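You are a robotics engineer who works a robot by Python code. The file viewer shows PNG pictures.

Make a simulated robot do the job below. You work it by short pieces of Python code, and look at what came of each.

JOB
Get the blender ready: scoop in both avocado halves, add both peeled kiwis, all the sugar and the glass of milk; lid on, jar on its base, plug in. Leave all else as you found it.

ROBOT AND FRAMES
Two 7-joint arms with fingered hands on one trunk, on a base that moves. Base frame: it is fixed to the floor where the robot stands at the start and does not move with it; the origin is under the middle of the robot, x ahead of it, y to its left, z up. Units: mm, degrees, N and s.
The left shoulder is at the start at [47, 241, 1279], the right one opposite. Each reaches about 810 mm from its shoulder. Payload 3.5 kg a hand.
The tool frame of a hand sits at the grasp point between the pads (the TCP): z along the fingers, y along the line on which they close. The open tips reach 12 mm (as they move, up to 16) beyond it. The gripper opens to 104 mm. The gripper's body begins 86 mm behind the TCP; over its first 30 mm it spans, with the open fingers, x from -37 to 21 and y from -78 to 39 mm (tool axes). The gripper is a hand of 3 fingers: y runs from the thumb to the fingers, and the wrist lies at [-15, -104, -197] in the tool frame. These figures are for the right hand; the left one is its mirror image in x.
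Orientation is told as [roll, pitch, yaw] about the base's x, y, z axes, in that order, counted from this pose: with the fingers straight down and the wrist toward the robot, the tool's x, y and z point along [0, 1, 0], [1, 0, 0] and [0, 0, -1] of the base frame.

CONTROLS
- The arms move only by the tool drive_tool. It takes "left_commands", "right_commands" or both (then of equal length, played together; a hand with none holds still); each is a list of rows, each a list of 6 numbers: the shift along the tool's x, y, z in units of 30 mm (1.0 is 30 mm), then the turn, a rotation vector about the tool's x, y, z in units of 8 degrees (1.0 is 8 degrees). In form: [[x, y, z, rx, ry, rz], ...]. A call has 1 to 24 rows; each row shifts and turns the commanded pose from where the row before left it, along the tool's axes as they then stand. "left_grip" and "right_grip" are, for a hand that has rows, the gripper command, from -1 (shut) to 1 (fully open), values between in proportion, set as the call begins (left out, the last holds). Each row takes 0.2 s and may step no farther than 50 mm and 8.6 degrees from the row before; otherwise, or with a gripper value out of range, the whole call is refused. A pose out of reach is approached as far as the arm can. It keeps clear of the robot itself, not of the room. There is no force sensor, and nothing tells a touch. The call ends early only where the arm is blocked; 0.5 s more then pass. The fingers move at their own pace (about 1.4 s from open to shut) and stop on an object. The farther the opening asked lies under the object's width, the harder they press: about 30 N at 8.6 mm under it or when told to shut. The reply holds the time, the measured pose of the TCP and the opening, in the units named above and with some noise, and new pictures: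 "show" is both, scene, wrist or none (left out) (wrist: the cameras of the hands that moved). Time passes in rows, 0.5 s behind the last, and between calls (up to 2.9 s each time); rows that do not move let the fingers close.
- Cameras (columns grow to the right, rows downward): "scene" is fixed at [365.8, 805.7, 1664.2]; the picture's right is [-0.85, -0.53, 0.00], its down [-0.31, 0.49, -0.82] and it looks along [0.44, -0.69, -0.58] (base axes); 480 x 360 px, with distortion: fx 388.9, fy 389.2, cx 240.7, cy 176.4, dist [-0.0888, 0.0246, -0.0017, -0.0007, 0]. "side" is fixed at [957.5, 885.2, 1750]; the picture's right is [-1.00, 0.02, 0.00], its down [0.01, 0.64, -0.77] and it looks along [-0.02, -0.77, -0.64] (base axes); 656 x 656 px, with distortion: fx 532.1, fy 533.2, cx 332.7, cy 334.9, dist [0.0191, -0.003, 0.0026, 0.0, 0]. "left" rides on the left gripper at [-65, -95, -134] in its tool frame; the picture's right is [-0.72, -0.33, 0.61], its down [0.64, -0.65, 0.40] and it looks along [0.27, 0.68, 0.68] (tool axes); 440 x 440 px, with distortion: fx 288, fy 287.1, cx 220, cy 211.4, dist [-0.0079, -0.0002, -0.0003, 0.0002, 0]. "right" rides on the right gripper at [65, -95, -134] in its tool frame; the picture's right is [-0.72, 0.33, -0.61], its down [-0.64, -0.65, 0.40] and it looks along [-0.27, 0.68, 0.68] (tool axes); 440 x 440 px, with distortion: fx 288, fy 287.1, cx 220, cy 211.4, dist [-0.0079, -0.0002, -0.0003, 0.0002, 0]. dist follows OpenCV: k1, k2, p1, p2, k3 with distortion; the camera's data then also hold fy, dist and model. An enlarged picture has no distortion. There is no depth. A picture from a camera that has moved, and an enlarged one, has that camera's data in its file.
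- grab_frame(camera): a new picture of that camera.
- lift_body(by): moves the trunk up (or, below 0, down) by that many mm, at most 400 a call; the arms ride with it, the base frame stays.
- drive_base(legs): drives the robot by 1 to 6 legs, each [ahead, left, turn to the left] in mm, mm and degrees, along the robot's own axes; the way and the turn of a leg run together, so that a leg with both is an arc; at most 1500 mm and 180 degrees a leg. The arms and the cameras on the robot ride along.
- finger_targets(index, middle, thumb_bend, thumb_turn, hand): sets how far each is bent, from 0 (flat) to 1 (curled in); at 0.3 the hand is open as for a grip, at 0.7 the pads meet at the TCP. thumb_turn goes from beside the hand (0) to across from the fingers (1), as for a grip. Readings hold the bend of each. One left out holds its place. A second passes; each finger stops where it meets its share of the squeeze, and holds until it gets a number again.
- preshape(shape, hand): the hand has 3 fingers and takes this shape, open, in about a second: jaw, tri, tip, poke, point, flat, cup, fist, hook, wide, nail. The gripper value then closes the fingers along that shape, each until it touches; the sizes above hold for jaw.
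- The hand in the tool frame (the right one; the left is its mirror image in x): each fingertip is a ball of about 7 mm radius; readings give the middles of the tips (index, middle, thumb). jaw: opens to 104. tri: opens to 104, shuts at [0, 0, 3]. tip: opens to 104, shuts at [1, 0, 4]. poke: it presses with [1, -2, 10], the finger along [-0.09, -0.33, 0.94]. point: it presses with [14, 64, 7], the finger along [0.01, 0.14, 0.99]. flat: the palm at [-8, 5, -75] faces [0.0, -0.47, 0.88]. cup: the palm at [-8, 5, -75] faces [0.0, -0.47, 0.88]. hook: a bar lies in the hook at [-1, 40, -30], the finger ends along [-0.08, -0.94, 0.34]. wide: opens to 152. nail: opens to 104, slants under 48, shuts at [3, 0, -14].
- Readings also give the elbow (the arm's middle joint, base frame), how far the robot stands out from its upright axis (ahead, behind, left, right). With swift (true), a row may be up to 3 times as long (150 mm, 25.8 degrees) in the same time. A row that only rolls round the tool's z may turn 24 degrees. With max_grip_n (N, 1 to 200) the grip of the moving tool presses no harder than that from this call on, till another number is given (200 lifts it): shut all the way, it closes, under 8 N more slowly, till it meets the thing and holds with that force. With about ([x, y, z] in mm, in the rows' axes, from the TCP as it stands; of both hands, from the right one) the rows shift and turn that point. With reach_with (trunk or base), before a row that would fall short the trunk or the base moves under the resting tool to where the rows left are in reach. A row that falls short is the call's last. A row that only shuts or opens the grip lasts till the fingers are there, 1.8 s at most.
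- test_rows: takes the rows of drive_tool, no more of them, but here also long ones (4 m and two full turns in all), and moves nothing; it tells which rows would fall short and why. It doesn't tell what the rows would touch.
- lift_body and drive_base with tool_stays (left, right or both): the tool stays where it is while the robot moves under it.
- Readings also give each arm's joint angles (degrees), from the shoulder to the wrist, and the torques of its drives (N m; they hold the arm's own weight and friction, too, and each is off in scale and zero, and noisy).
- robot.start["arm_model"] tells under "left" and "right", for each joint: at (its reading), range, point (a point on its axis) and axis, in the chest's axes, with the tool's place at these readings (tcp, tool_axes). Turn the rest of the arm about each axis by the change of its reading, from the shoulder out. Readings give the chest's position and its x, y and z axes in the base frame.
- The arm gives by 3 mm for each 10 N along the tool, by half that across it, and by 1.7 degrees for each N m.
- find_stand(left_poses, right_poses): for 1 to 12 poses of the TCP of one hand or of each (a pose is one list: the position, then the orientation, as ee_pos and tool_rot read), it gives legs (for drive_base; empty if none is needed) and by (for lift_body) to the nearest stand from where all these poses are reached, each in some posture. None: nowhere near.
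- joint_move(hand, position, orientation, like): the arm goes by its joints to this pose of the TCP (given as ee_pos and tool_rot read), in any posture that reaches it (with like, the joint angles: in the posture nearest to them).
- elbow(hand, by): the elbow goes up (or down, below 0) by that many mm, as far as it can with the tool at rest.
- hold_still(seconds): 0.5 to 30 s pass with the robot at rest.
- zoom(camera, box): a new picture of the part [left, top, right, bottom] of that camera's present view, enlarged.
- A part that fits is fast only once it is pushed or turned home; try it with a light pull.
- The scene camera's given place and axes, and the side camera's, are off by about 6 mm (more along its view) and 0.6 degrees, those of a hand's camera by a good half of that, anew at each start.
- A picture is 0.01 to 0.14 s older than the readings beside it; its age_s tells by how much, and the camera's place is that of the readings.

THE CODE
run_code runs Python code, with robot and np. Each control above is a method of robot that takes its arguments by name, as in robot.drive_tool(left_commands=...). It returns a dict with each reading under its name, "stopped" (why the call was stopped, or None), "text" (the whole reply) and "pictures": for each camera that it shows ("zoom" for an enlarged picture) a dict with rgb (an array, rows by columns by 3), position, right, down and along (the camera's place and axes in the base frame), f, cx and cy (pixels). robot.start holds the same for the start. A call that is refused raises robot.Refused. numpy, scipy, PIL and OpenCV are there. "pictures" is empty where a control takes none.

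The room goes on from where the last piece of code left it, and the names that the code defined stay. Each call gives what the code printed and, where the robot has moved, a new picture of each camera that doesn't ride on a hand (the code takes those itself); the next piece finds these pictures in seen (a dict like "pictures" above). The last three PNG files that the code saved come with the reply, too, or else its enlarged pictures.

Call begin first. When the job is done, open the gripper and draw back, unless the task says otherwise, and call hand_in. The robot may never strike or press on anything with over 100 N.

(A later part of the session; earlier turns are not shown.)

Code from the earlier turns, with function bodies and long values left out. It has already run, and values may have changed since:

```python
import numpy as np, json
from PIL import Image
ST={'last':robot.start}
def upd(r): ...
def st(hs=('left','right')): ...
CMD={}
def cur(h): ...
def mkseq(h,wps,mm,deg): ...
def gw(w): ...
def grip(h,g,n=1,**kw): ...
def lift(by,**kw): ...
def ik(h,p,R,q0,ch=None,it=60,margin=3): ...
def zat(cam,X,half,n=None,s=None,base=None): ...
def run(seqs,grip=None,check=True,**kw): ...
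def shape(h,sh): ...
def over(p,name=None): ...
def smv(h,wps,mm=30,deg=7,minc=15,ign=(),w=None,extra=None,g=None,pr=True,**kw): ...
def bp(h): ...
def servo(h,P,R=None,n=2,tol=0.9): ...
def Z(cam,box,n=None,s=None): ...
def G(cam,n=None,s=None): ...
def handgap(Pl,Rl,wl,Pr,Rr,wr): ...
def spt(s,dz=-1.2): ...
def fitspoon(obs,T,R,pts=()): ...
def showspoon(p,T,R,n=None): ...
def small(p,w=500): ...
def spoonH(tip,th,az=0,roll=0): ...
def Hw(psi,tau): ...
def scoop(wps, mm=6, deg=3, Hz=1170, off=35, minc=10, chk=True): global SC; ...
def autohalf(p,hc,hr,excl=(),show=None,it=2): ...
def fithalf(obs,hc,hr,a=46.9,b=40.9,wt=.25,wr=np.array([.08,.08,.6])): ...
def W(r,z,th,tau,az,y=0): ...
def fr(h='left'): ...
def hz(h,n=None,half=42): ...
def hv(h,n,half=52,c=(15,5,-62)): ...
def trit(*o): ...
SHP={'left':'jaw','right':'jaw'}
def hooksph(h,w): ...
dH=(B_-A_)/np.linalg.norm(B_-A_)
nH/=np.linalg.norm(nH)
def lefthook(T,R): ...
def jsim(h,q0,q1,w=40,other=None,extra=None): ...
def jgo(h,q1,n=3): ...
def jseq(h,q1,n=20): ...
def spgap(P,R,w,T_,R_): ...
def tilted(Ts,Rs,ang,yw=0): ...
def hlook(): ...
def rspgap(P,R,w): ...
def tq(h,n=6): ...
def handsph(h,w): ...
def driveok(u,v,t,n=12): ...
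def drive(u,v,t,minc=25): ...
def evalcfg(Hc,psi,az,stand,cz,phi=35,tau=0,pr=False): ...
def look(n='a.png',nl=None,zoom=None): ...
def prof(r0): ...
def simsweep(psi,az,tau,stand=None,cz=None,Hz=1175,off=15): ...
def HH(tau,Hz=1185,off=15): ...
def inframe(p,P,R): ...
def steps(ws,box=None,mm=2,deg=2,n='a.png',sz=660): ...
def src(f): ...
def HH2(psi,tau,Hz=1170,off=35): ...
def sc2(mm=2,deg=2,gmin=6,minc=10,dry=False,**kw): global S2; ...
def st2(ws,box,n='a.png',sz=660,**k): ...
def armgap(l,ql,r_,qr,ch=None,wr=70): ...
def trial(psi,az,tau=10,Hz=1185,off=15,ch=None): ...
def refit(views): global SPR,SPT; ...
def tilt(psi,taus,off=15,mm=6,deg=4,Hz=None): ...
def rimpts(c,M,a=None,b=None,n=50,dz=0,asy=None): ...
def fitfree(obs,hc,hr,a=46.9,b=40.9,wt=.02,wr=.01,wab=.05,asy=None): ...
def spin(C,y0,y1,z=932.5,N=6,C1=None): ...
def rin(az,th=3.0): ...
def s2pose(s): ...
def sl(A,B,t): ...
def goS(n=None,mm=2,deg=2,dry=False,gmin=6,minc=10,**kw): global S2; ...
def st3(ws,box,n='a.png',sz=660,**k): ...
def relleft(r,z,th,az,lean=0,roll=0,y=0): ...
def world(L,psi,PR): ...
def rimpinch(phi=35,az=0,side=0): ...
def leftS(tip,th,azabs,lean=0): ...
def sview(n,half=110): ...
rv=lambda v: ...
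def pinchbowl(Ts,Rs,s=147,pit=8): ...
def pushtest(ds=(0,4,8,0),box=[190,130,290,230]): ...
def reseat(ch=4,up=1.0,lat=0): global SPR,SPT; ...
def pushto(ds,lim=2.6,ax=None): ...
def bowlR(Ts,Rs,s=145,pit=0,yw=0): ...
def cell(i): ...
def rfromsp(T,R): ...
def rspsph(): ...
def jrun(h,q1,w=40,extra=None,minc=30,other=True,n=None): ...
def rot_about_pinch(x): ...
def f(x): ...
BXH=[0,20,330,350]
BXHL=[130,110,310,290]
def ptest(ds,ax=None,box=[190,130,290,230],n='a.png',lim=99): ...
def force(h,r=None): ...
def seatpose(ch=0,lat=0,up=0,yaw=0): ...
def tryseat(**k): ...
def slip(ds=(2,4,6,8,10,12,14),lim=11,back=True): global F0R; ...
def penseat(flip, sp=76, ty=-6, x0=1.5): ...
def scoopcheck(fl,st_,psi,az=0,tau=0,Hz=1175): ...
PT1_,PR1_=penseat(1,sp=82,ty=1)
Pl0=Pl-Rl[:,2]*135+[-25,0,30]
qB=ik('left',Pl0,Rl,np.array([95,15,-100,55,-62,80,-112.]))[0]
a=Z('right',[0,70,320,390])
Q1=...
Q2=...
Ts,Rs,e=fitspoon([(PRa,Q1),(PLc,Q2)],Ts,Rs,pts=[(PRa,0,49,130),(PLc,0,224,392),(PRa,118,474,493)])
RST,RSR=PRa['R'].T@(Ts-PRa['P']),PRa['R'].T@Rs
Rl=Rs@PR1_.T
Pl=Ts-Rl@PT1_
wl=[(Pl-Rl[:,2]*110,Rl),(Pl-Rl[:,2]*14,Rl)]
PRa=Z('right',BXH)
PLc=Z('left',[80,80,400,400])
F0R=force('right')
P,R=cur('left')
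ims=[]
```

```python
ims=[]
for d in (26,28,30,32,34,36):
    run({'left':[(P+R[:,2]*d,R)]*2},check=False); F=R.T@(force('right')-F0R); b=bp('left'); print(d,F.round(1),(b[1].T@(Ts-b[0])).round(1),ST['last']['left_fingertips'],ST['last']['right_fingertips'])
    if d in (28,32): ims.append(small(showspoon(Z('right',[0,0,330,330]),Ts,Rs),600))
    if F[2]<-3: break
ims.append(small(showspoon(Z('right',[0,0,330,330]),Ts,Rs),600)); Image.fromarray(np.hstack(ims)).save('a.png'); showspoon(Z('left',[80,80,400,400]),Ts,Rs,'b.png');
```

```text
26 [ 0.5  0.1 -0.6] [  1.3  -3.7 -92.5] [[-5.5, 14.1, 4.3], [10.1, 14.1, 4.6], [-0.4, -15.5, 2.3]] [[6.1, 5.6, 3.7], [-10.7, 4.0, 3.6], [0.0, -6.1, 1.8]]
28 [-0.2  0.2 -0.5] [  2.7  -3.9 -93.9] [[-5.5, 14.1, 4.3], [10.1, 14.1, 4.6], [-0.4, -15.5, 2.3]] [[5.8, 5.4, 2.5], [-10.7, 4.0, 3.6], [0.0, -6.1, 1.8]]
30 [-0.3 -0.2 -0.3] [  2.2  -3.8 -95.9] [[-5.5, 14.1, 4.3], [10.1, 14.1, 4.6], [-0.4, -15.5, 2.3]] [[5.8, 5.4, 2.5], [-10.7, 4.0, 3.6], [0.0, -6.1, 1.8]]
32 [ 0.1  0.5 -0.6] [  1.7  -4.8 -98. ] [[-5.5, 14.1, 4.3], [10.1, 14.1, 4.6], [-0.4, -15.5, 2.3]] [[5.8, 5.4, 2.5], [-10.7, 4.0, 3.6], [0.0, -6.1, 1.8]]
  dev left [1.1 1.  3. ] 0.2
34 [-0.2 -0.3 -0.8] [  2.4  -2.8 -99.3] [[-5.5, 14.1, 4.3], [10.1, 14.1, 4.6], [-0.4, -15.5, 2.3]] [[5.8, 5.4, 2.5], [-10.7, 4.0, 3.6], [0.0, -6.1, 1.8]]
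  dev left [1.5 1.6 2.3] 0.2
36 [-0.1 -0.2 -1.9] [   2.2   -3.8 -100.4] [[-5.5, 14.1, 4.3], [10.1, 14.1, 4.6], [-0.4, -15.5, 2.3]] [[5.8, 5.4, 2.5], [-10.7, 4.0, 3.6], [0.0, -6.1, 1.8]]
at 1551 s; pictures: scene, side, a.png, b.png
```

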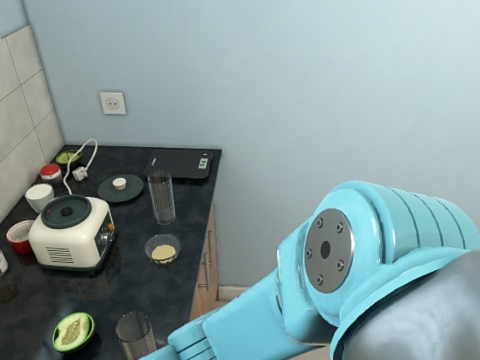

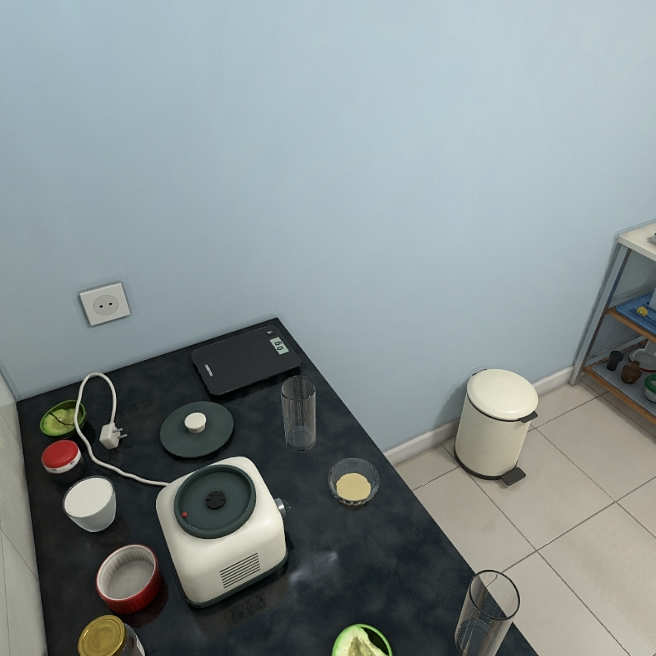

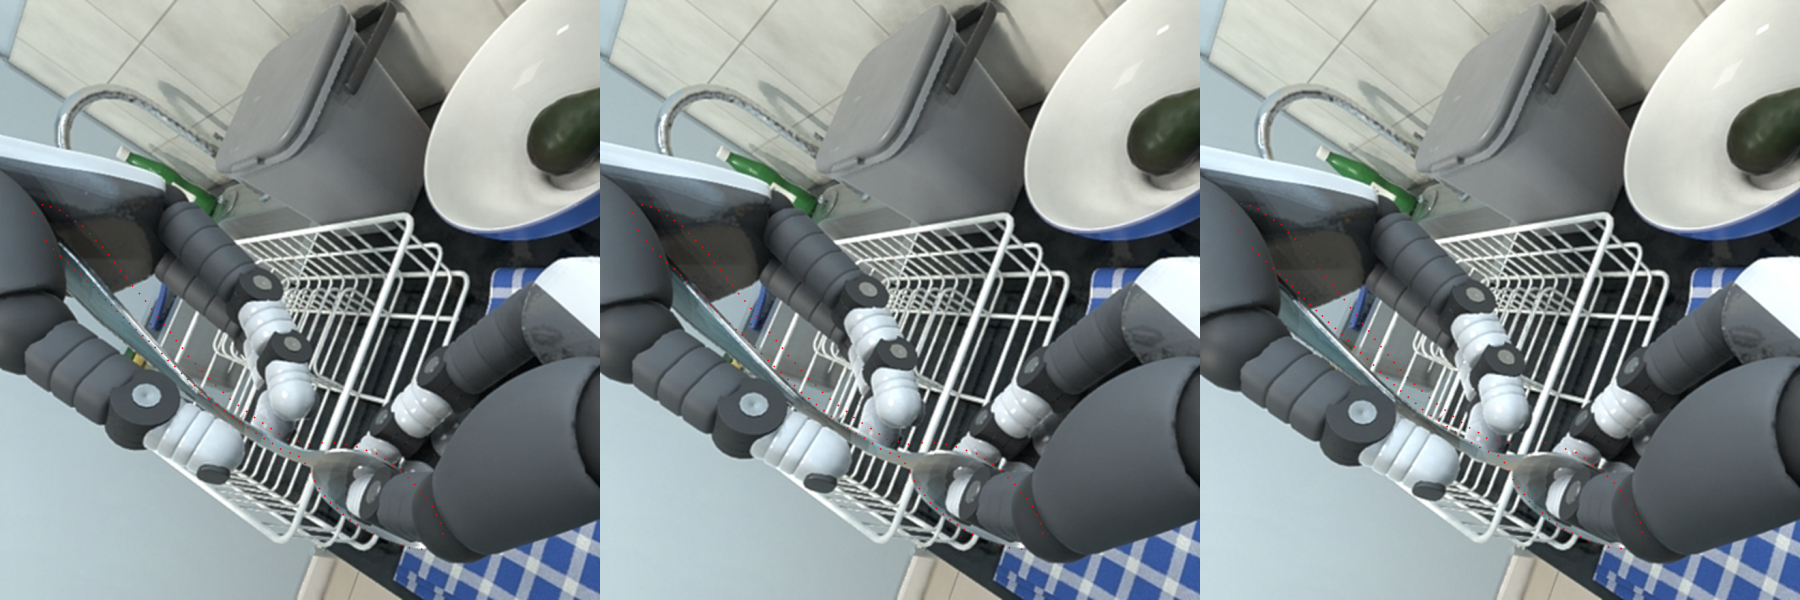

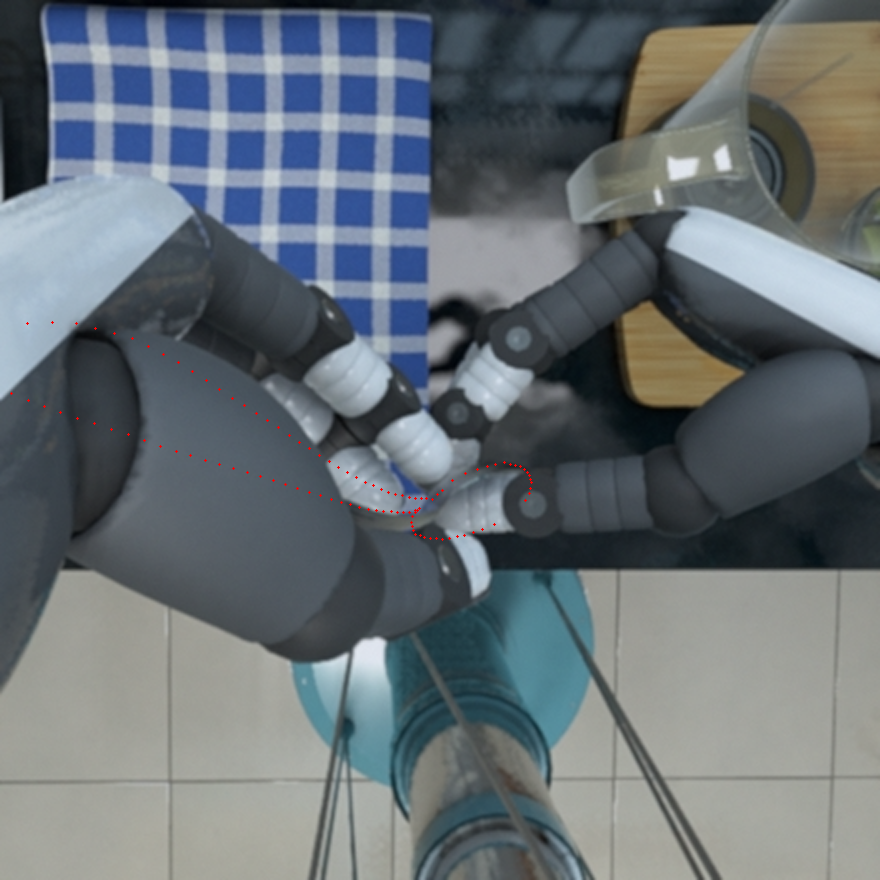

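```python
run({'left':mkseq('left',[(P+R[:,2]*15,R)],3,3)}); grip('left',gw(50),4)
smv('left',[(P-R[:,2]*110,R)],10,3,w=50)
PRa=Z('right',[0,70,320,390]); showspoon(PRa,Ts,Rs,'a.png'); PLc=zat('left',Ts+Rs@spt(70),90); showspoon(PLc,Ts,Rs,'b.png'); fr('right')
```

```text
left ikerr 0.3 q [  84.9   17.   -69.1   54.8  -89.2   93.6 -114.7] elb [  11.8 1651.9 1448.8] [('jhandle', (160, 0, 9)), ('jar', (195, 0, 9)), ('rack3', (225, 0, 13)), ('rack2', (226, 0, 13))]
0.0 [[5.8, 5.4, 2.5], [-11.2, 3.3, 4.0], [0.4, -6.5, 2.6]] [0.71, 0.71, 0.7, 1.0]
at 1558 s; pictures: scene, side, a.png, b.png
```

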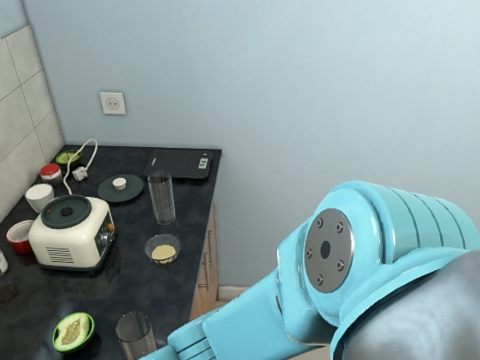

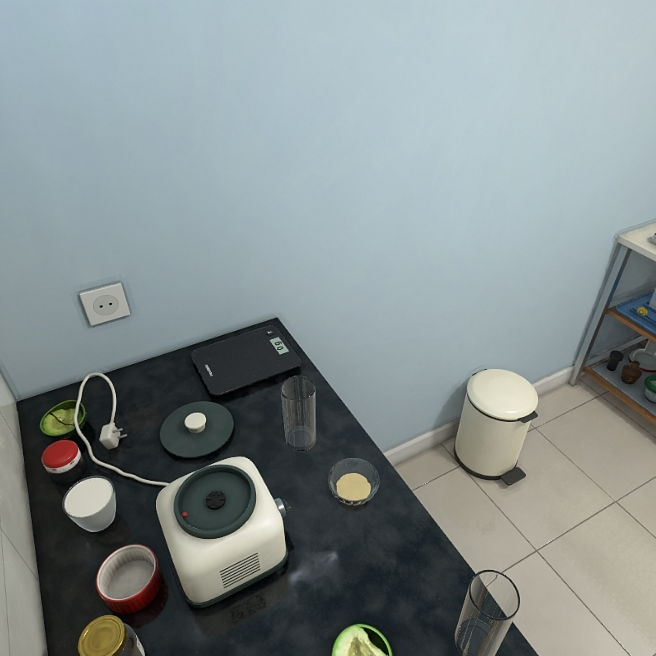

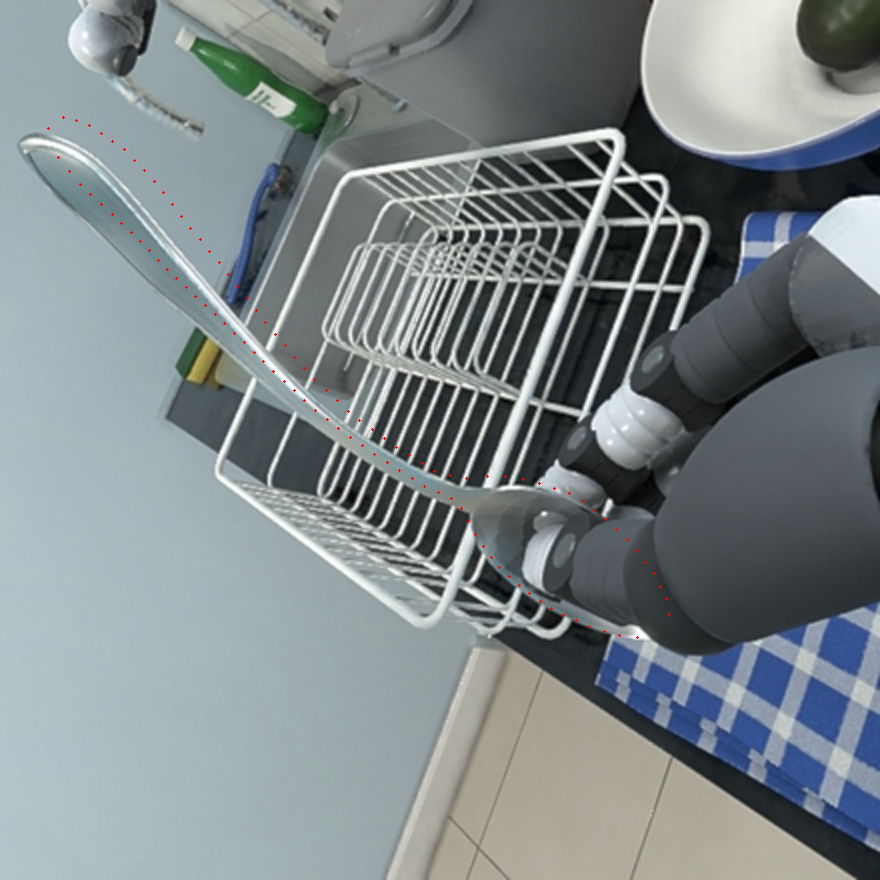

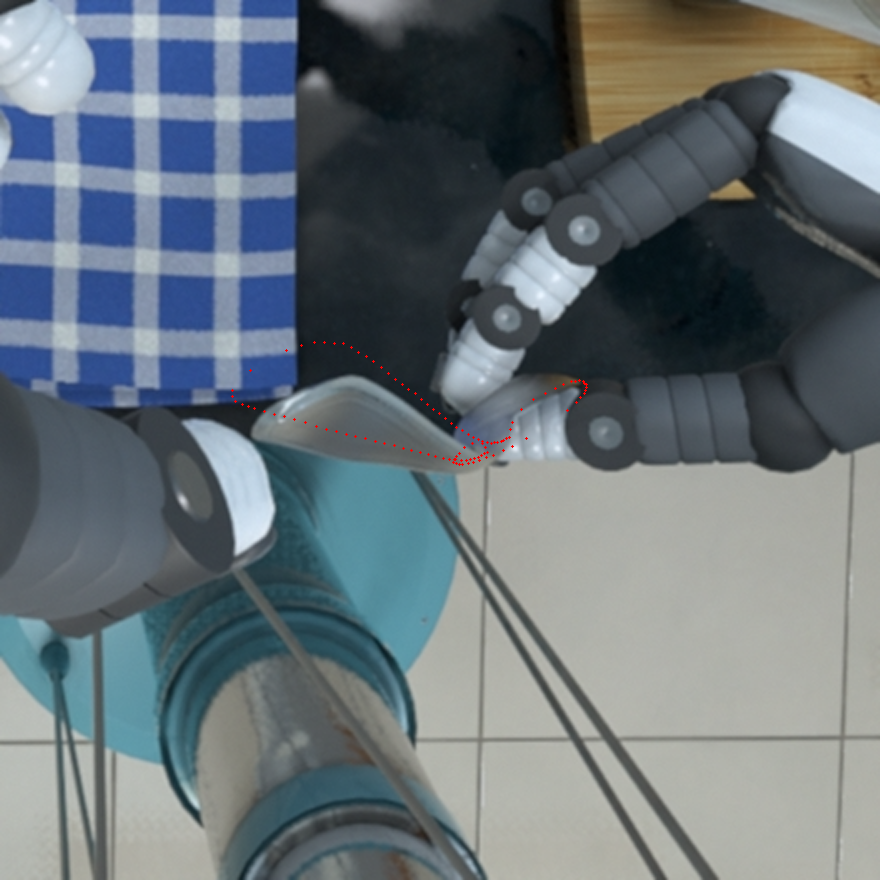

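```python
Q1=np.array([(24,160),(60,200),(110,250),(165,302),(220,348),(270,388),(330,428),(400,473),(450,502),(45,133),(90,157),(135,200),(185,258),(245,326),(310,393),(370,439),(435,477),(485,487),(520,486),(560,494),(595,512),(470,525),(486,557),(516,583),(570,618),(625,640)],float)
Q2=np.array([(275,405),(310,386),(350,375),(385,390),(430,420),(460,441),(280,447),(340,459),(400,467),(450,472),(480,468),(520,378),(560,374),(585,385)],float)
Ts,Rs,e=fitspoon([(PRa,Q1),(PLc,Q2)],Ts,Rs,pts=[(PRa,0,21,143),(PLc,0,252,433),(PRa,118,472,497)]); print(e)
RST,RSR=PRa['R'].T@(Ts-PRa['P']),PRa['R'].T@Rs; print(RST,'TCP in spoon',RSR.T@-RST)
Image.fromarray(np.hstack([small(showspoon(PRa,Ts,Rs),660),small(showspoon(PLc,Ts,Rs),660)])).save('a.png')
P,R=cur('left'); smv('left',[(P+[-10,10,45],R)],10,3,w=50,pr=False)
Th,Rh=spoonH([150,1350,1160.],58,42,0); rH=rfromsp(Th,Rh); Ts,Rs=Th,Rh
Pl,Rl=seatpose(0,5); qA=ik('left',Pl+Rl@(dH*-135)+[0,0,70],Rl,np.array([47,15,-40,59,-14,42,-112.]))[0]; print(qA)
jrun('left',qA,w=50)
smv('right',[rH],8,3,w=0,extra=rspsph()); lift(-70,tool_stays='right'); st()
shape('left','hook'); SHP['left']='hook'; grip('left',-0.2,5,max_grip_n=200); fr('left')
a=Z('right',[0,70,320,390]); showspoon(a,a['P']+a['R']@RST,a['R']@RSR,'b.png');
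```

```text
1.256889588432533
[137.7   9.3  28.9] TCP in spoon [141.    0.2   2.1]
[  44.3   15.8  -37.4   61.   -14.1   41.9 -116.3]
left ikerr 0.0 q [  40.     8.3  -21.    61.   -37.9   46.1 -104.3] elb [ -66.8 1608.5 1253.2] [('rack0', (182, 25, 45)), ('rack1', (182, 25, 38)), ('rack2', (182, 25, 38)), ('rack3', (182, 25, 38))]
other 33 end [ 348.  1478.7 1389.8]
  dev left [3.  1.1 1.6] 0.3
right ikerr 0.3 q [ 25.   21.7 -31.1  91.5  79.  -65.9  78.1] elb [ -30.2  993.5 1217.9] [('jhandle', (58, 3, 10)), ('jar', (79, 4, 33)), ('spout', (136, 0, 38)), ('glassA', (182, 9, 59))]
t 1569.2 base [-249.9 1294.     9.9] chest [-242.9 1299.4 1399.6] trunk [-494.0, 260.0]
left [ 349.9 1478.3 1320.2] rpy [175.5  25.2 -51.4] w 47.9 jaw q [  39.4    6.6  -17.5   62.2  -42.9   47.1 -102. ] elb [ -63.  1599.7 1179.4]
right [ 169.2 1366.6 1167.7] rpy [86.2 53.4 24.6] w 0.0 jaw q [ 30.   24.  -29.9 101.1  79.  -70.8  89.4] elb [  -5.   984.7 1163.3]
15.9 [[-6.1, 9.1, -37.0], [11.1, 9.7, -34.5], [-48.6, 48.1, -42.2]] [0.84, 0.82, 0.79, 0.13]
at 1573 s; pictures: scene, side, a.png, b.png
```

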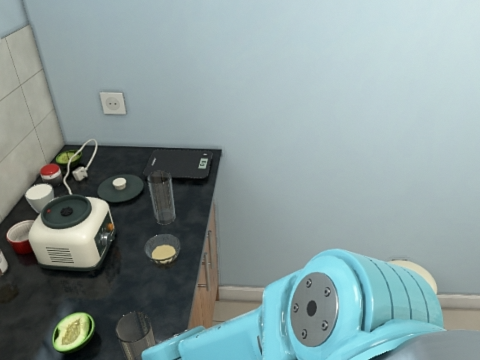

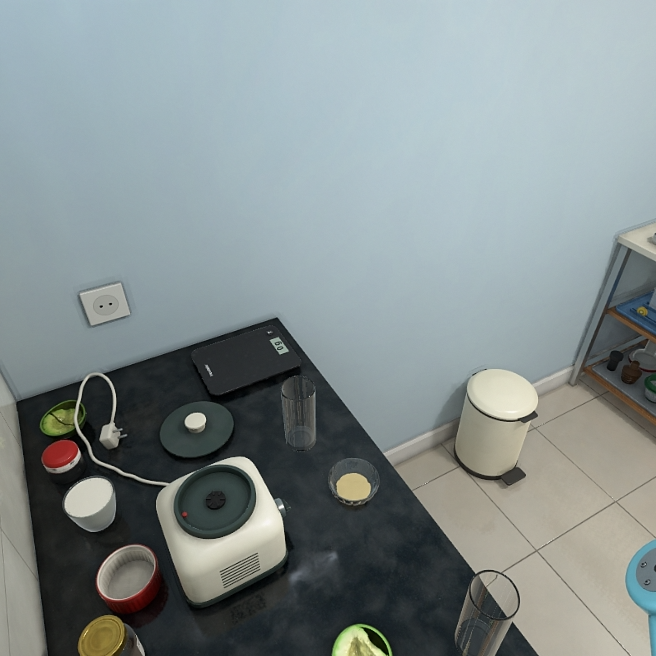

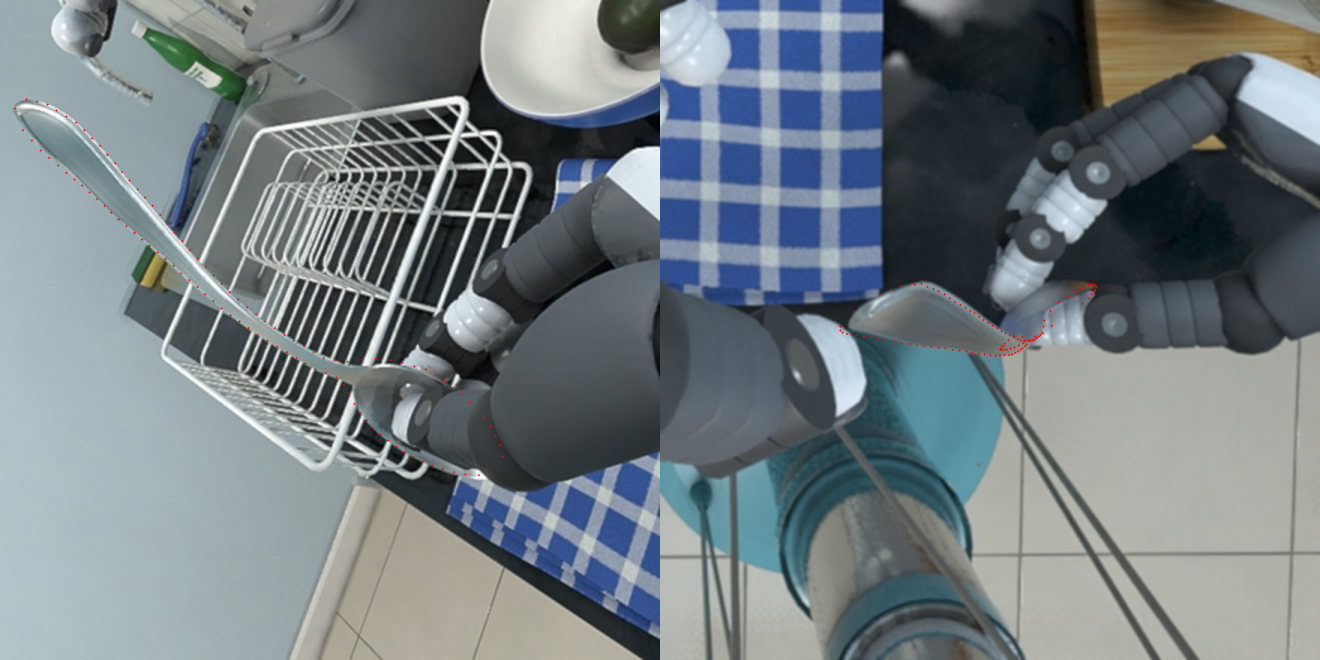

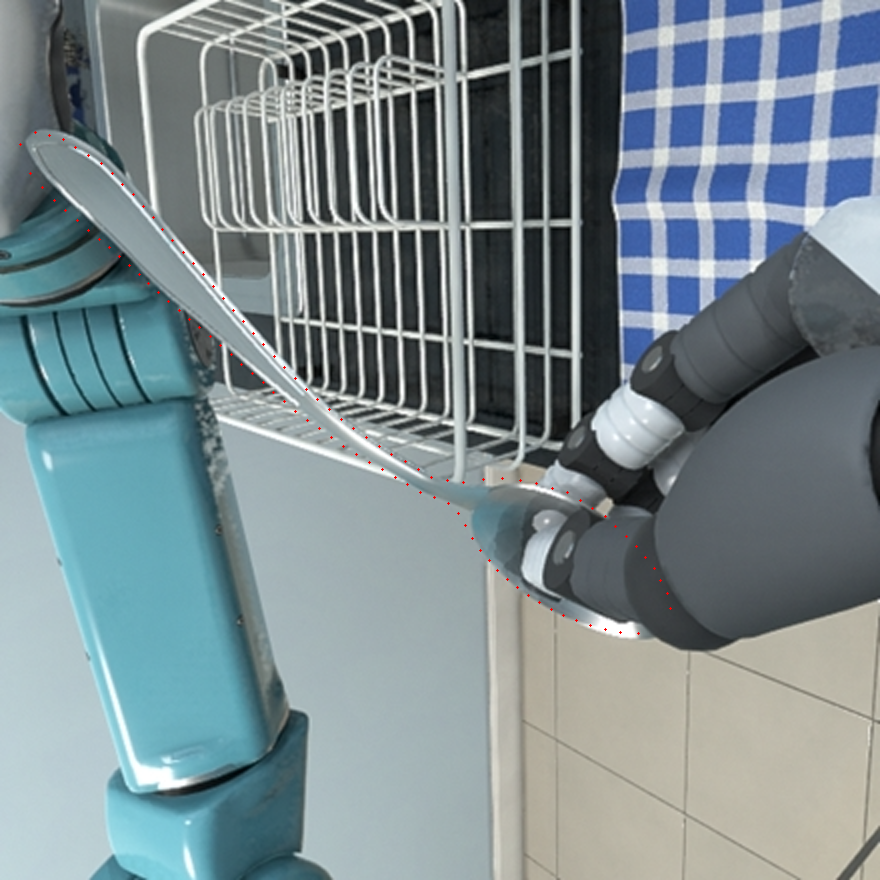

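```python
a=G('right'); Ts,Rs=a['P']+a['R']@RST,a['R']@RSR
CMD.pop('left',None); Pl,Rl=seatpose(4,4)
smv('left',[(Pl+Rl@(dH*-115-nH*7),Rl)],6,3,w=16,pr=False); OFL=cur('left')[0]-bp('left')[0]; print(OFL)
smv('left',[(Pl+Rl@(dH*d-nH*n_)+OFL,Rl) for d,n_ in ((-60,6),(-30,5),(-4,3),(0,1))],6,3,w=16)
grip('left',-0.7,4); i0=small(showspoon(Z('left',BXHL),Ts,Rs),600); grip('right',-1,1,max_grip_n=15)
grip('left',-1,12,max_grip_n=200); upd(robot.hold_still(seconds=1.5)); fr('left')
i1=small(over(Z('left',BXHL)),600)
p_,R_=slip((3,6,8,10,12,14,16,18,20,22,24,26,28,30),lim=9.5); fr('left'); fr('right')
i3=small(over(Z('left',BXHL)),600); a=Z('right',BXH); showspoon(a,a['P']+a['R']@RST,a['R']@RSR,'b.png')
Image.fromarray(np.hstack([i0,i1,i3])).save('a.png')
```

```text
[ 0.3 -0.7 -1.3]
left ikerr 0.1 q [  17.4    5.9  -22.6   90.7  -47.8   34.4 -103.7] elb [-161.5 1578.4 1116.9] [('rack0', (82, 15, 43)), ('rack1', (88, 15, 38)), ('rack2', (93, 9, 38)), ('rack3', (102, 0, 38))]
0.1 [[-8.8, 0.5, -63.6], [9.9, -3.6, -67.7], [-49.0, 49.1, -42.0]] [1.0, 1.0, 0.77, 0.13]
  dev right [-1.4 -2.5 -1.5] 0.2
  dev right [-1.  -2.1 -2.7] 0.3
  dev right [-1.5 -1.3 -4.1] 0.3
(3, 2.5, 1.0, [0.5, -0.3])
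(6, 5.7, 2.5, [-0.1, -1.4])
(8, 7.2, 0.1, [-0.1, -1.9])
(10, 6.8, 2.6, [0.3, -0.5])
(12, 8.7, 4.9, [-0.1, -2.3])
(14, 2.1, 11.4, [0.2, -0.3])
(16, 3.3, 14.6, [0.0, -1.1])
(18, 2.4, 16.3, [0.3, -0.5])
(20, 2.8, 18.7, [0.0, -0.9])
(22, 3.2, 20.2, [0.1, -0.4])
(24, 4.2, 22.1, [0.3, -1.1])
(26, 6.1, 23.4, [-0.2, -2.0])
(28, 4.8, 26.6, [0.2, -1.8])
(30, 6.6, 27.7, [0.2, -2.3])
0.1 [[-7.5, 0.6, -65.6], [9.6, -1.9, -67.8], [-39.5, 52.8, -43.5]] [1.0, 1.0, 0.82, 0.13]
0.0 [[5.2, 5.8, 3.4], [-11.2, 3.1, 3.7], [0.3, -6.0, 3.4]] [0.71, 0.71, 0.7, 1.0]
at 1595 s; pictures: scene, side, b.png, a.png
```

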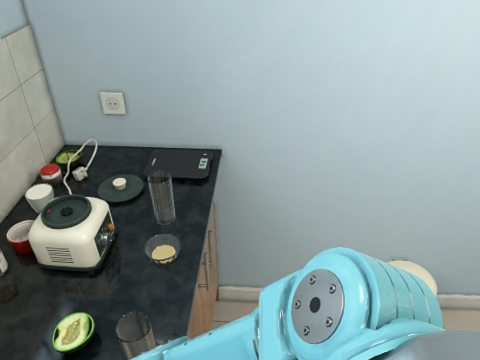

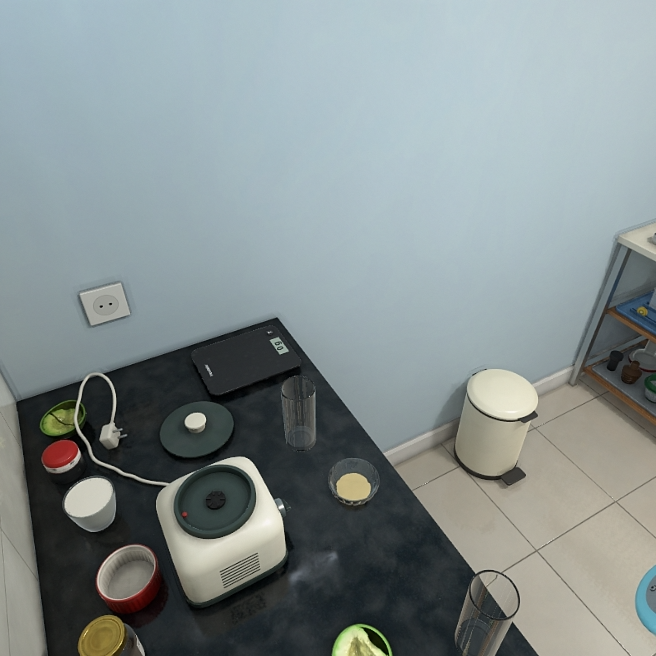

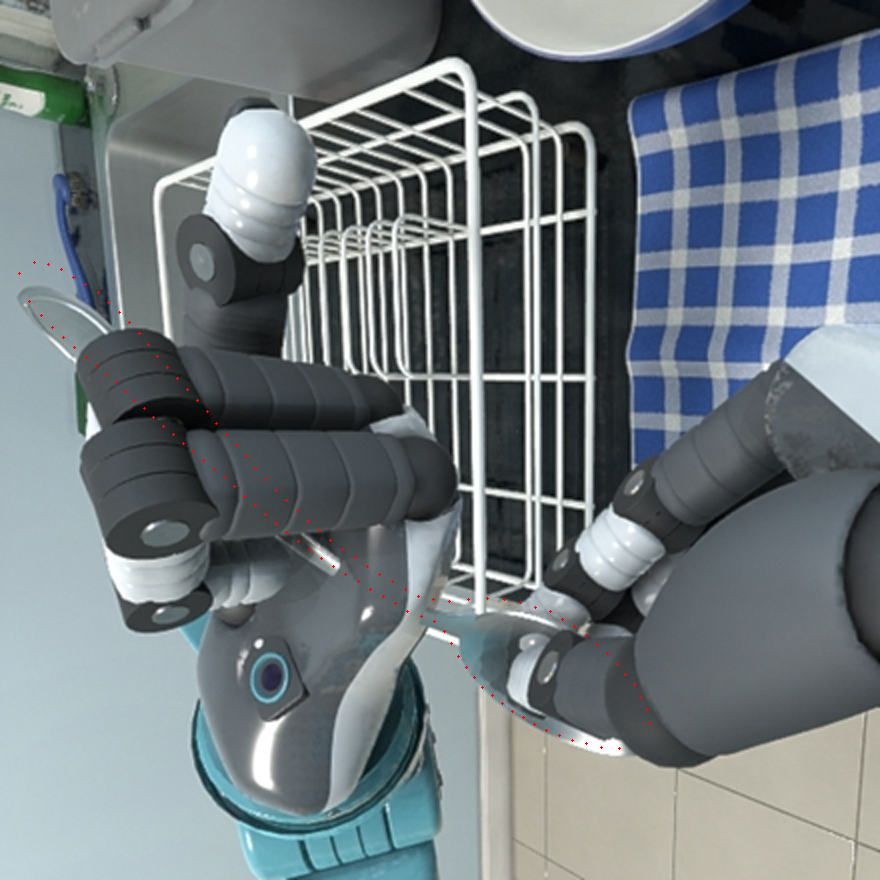

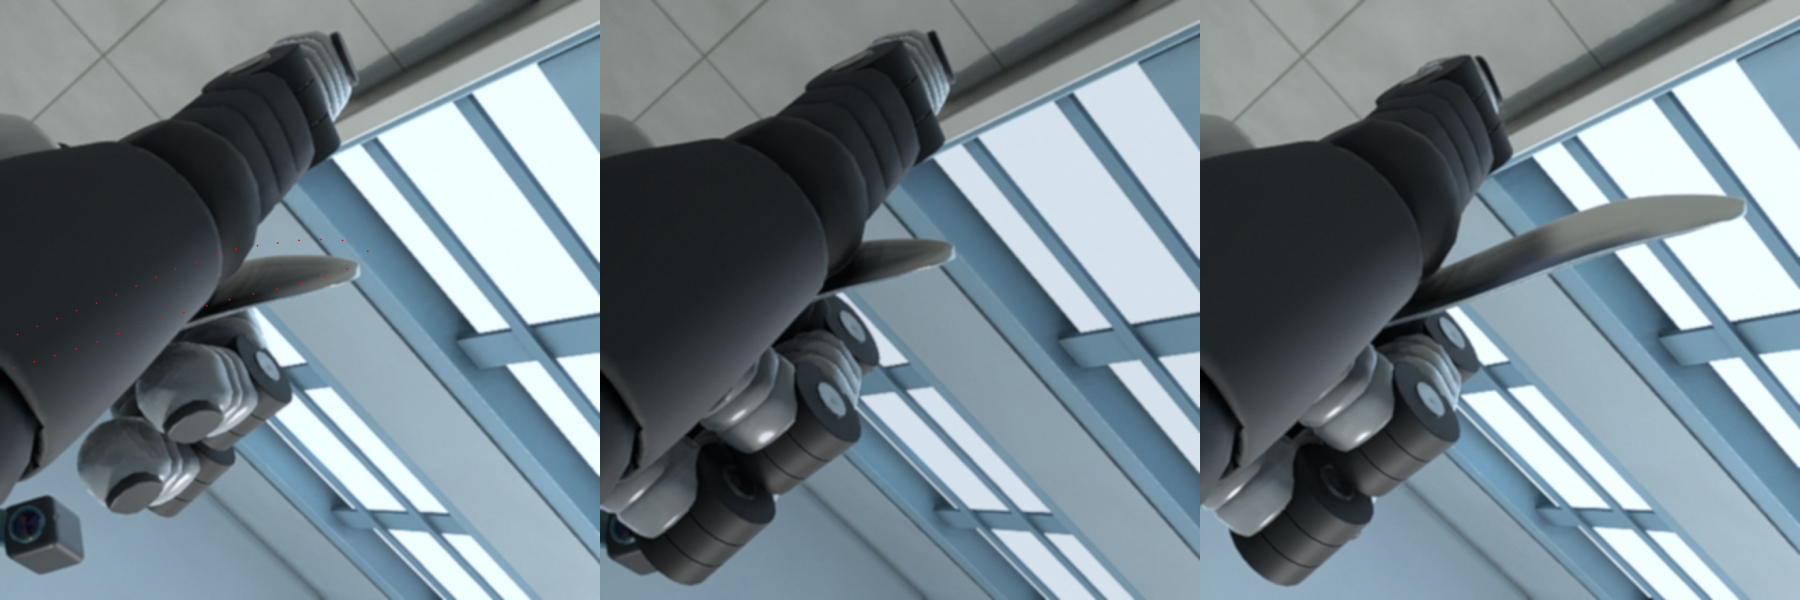

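```python
grip('left',-0.6,6); run({'right':mkseq('right',[(p_,R_)],4,3)},check=False); grip('left',-0.7,3); upd(robot.hold_still(seconds=.5))
i0=small(over(Z('left',BXHL)),600); a=Z('right',BXH); i1=small(showspoon(a,a['P']+a['R']@RST,a['R']@RSR),600)
Image.fromarray(np.hstack([i0,i1])).save('a.png')
```

```text
at 1600 s; pictures: scene, side, a.png
```

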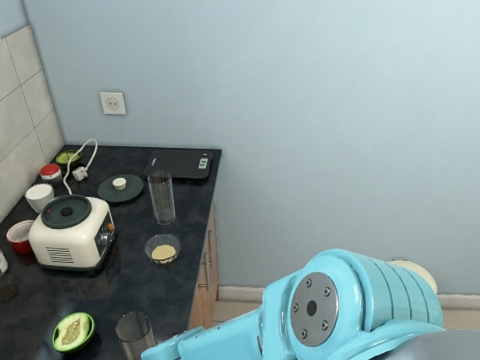

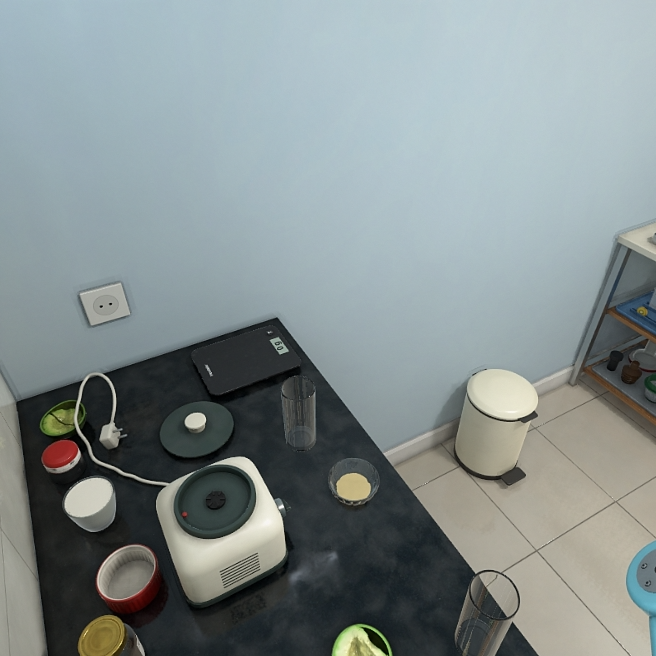

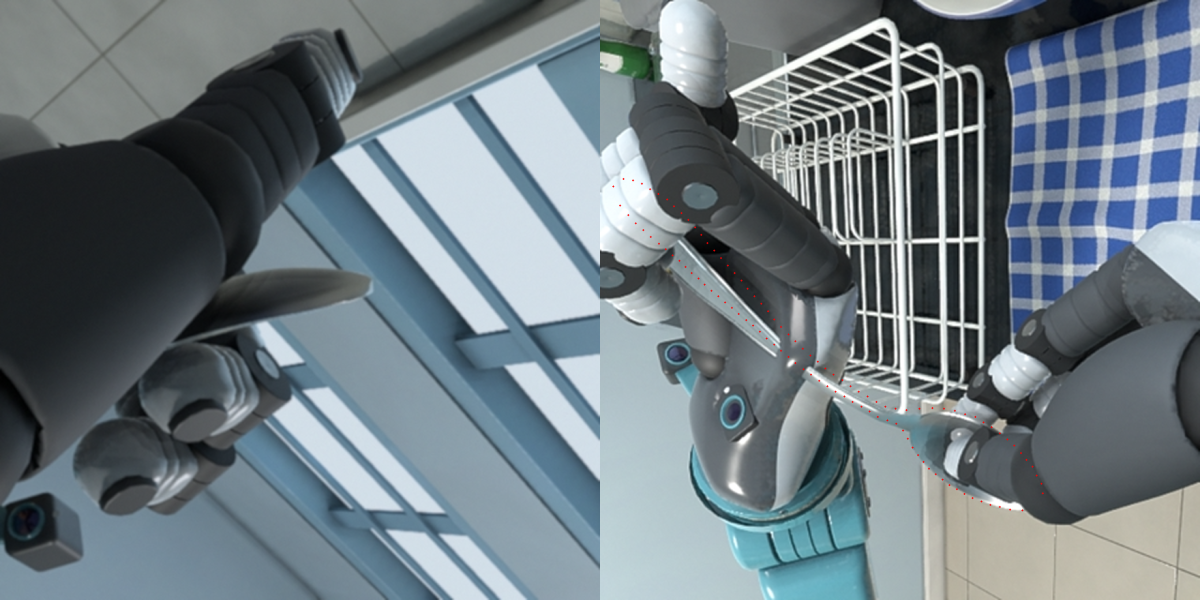

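```python
P,R=cur('left'); run({'left':[(P+R@[0,-3,1.2],R)]*2},check=False)
i0=small(over(Z('left',BXHL)),600)
grip('left',-1,12,max_grip_n=200); upd(robot.hold_still(seconds=1.5)); fr('left')
i1=small(over(Z('left',BXHL)),600)
p_,R_=slip((2,4,5,6,7,8,9),lim=6.2); fr('left')
i2=small(over(Z('left',BXHL)),600)
Image.fromarray(np.hstack([i0,i1,i2])).save('a.png')
```

```text
0.0 [[-7.9, -0.2, -61.7], [9.7, -1.5, -63.6], [-48.7, 48.8, -42.3]] [1.0, 1.0, 0.78, 0.13]
  dev right [ 1.6  0.3 -2.8] 0.2
(2, 1.6, 1.2, [-0.2, -1.0])
(4, 1.5, 3.2, [-0.1, -0.6])
(5, 2.6, 4.4, [-0.7, -0.8])
(6, 3.9, 3.6, [-1.1, -1.6])
(7, 4.7, 3.8, [-0.6, -1.6])
(8, 5.2, 4.1, [-1.3, -1.9])
(9, 6.4, 4.7, [-0.9, -1.5])
0.0 [[-7.5, 0.3, -64.1], [10.4, -2.7, -66.9], [-49.5, 48.5, -41.8]] [1.0, 1.0, 0.78, 0.13]
at 1610 s; pictures: scene, side, a.png
```

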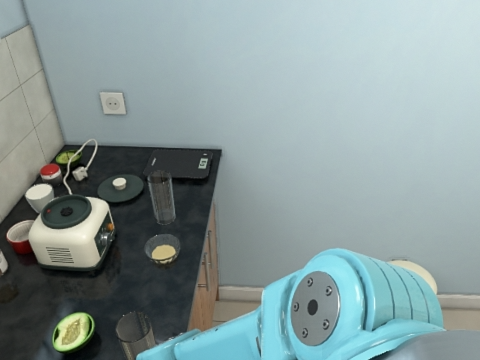

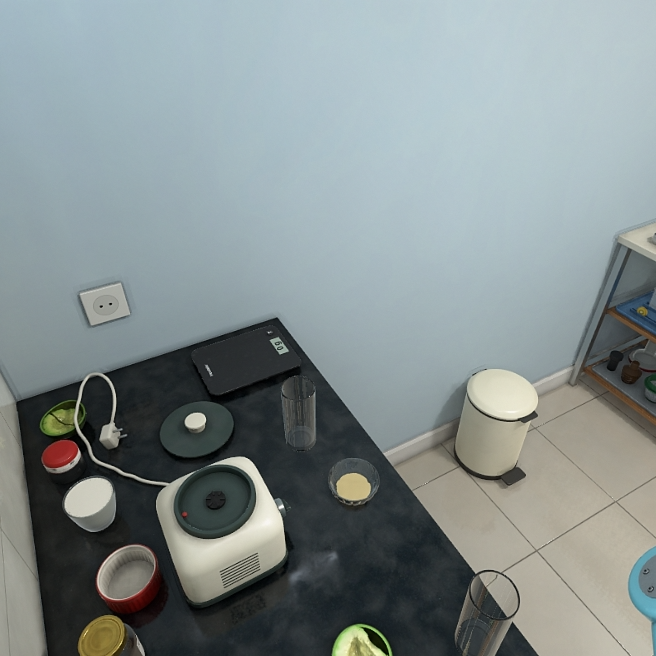

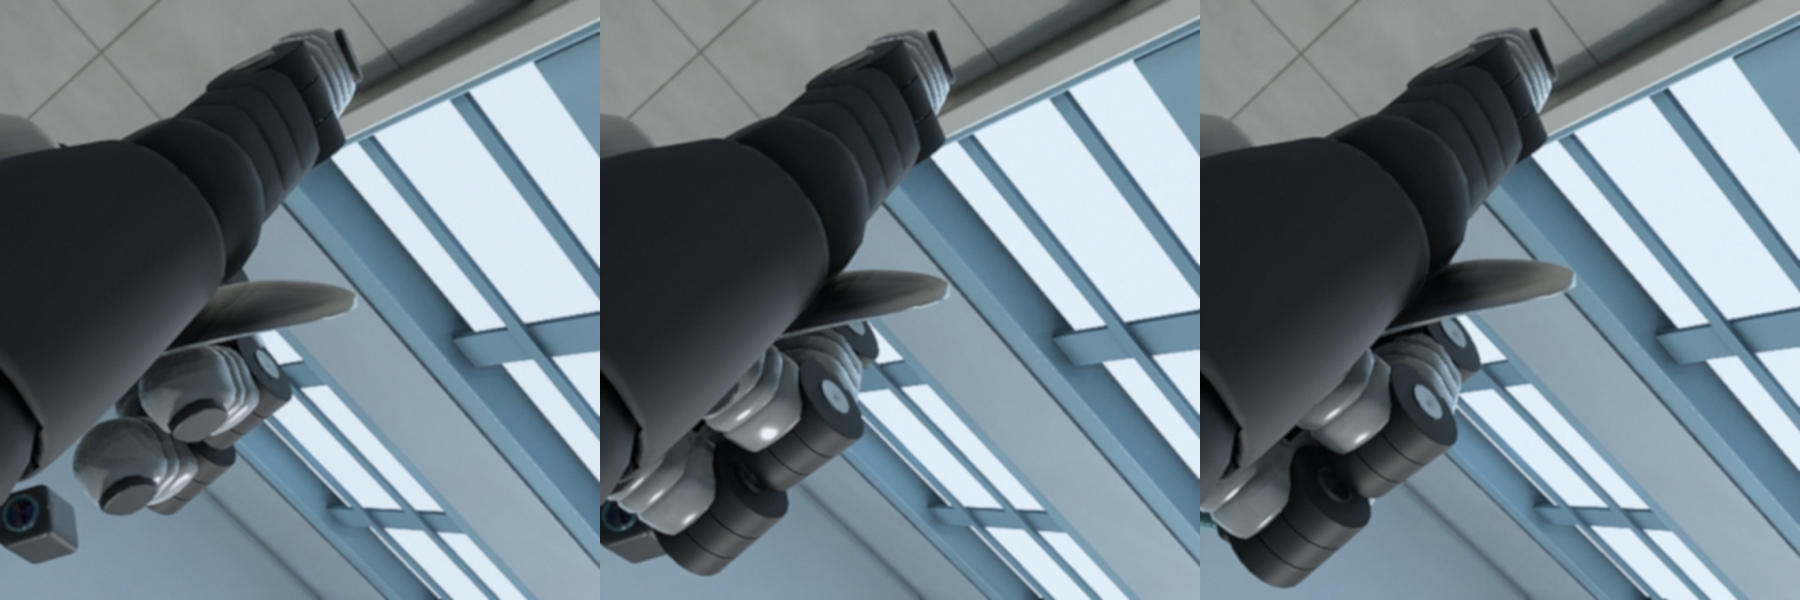

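```python
p3,R3=cur('right'); ax=-Rs@(spt(60)-spt(30)); ax/=np.linalg.norm(ax)
for d in (4,6,7,8,9,10):
    run({'right':[(p3-ax*d,R3)]*2},check=False); f_=(force('right')-F0R)@ax; print(d,f_.round(1))
    if f_<-1.5: break
run({'right':[(p3-ax*(d-1.5),R3)]*2},check=False)
i0=small(over(Z('left',BXHL)),600); j0=small(over(Z('right',BXH)),600)
grip('right',gw(7),5); upd(robot.hold_still(seconds=1)); fr('right'); fr('left')
i1=small(over(Z('left',BXHL)),600); j1=small(over(Z('right',BXH)),600)
Image.fromarray(np.vstack([np.hstack([i0,i1]),np.hstack([j0,j1])])).save('a.png')
```

```text
4 1.3
6 -0.5
7 -1.2
8 -2.9
8.1 [[6.8, 8.5, 4.6], [-11.7, 7.6, 4.9], [1.7, -10.5, 1.6]] [0.69, 0.69, 0.66, 1.0]
0.0 [[-8.0, -0.3, -64.9], [9.7, -3.0, -68.0], [-49.1, 49.4, -42.1]] [1.0, 1.0, 0.78, 0.13]
at 1617 s; pictures: scene, side, a.png
```

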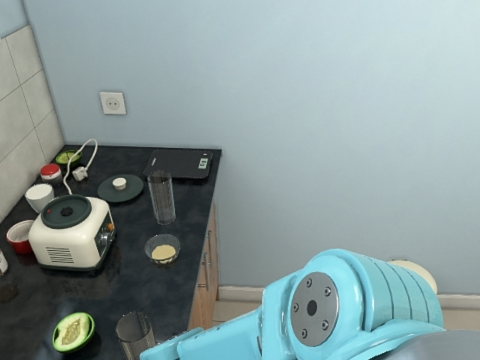

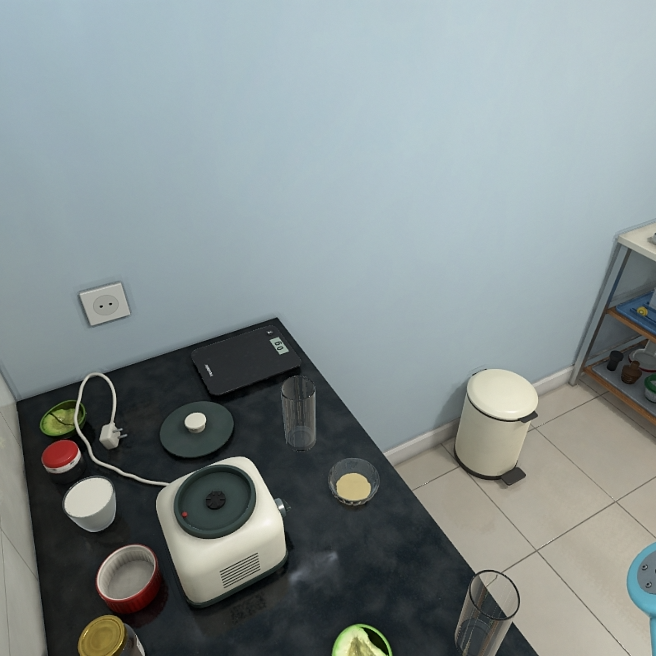

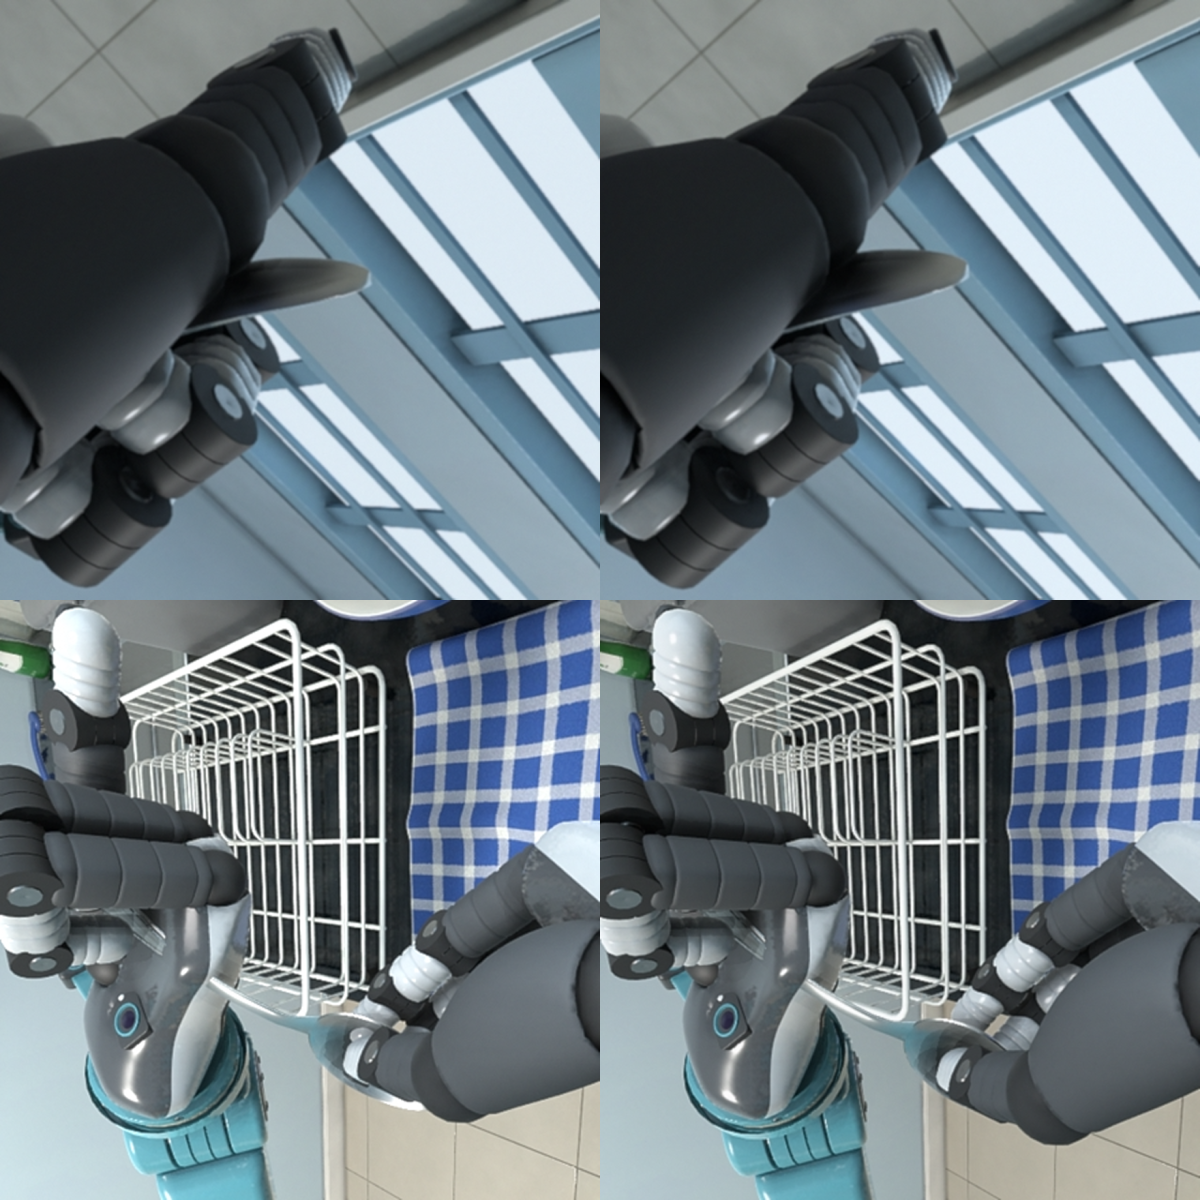

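```python
ims=[]
for w in (16,28,50):
    grip('right',gw(w),4); upd(robot.hold_still(seconds=.8))
    ims.append(np.vstack([small(over(Z('left',BXHL)),500),small(over(Z('right',BXH)),500)]))
Image.fromarray(np.hstack(ims)).save('a.png'); fr('left')
```

```text
0.0 [[-8.0, -0.3, -64.9], [9.7, -3.0, -68.0], [-49.1, 49.4, -42.1]] [1.0, 1.0, 0.78, 0.13]
at 1623 s; pictures: scene, side, a.png
```

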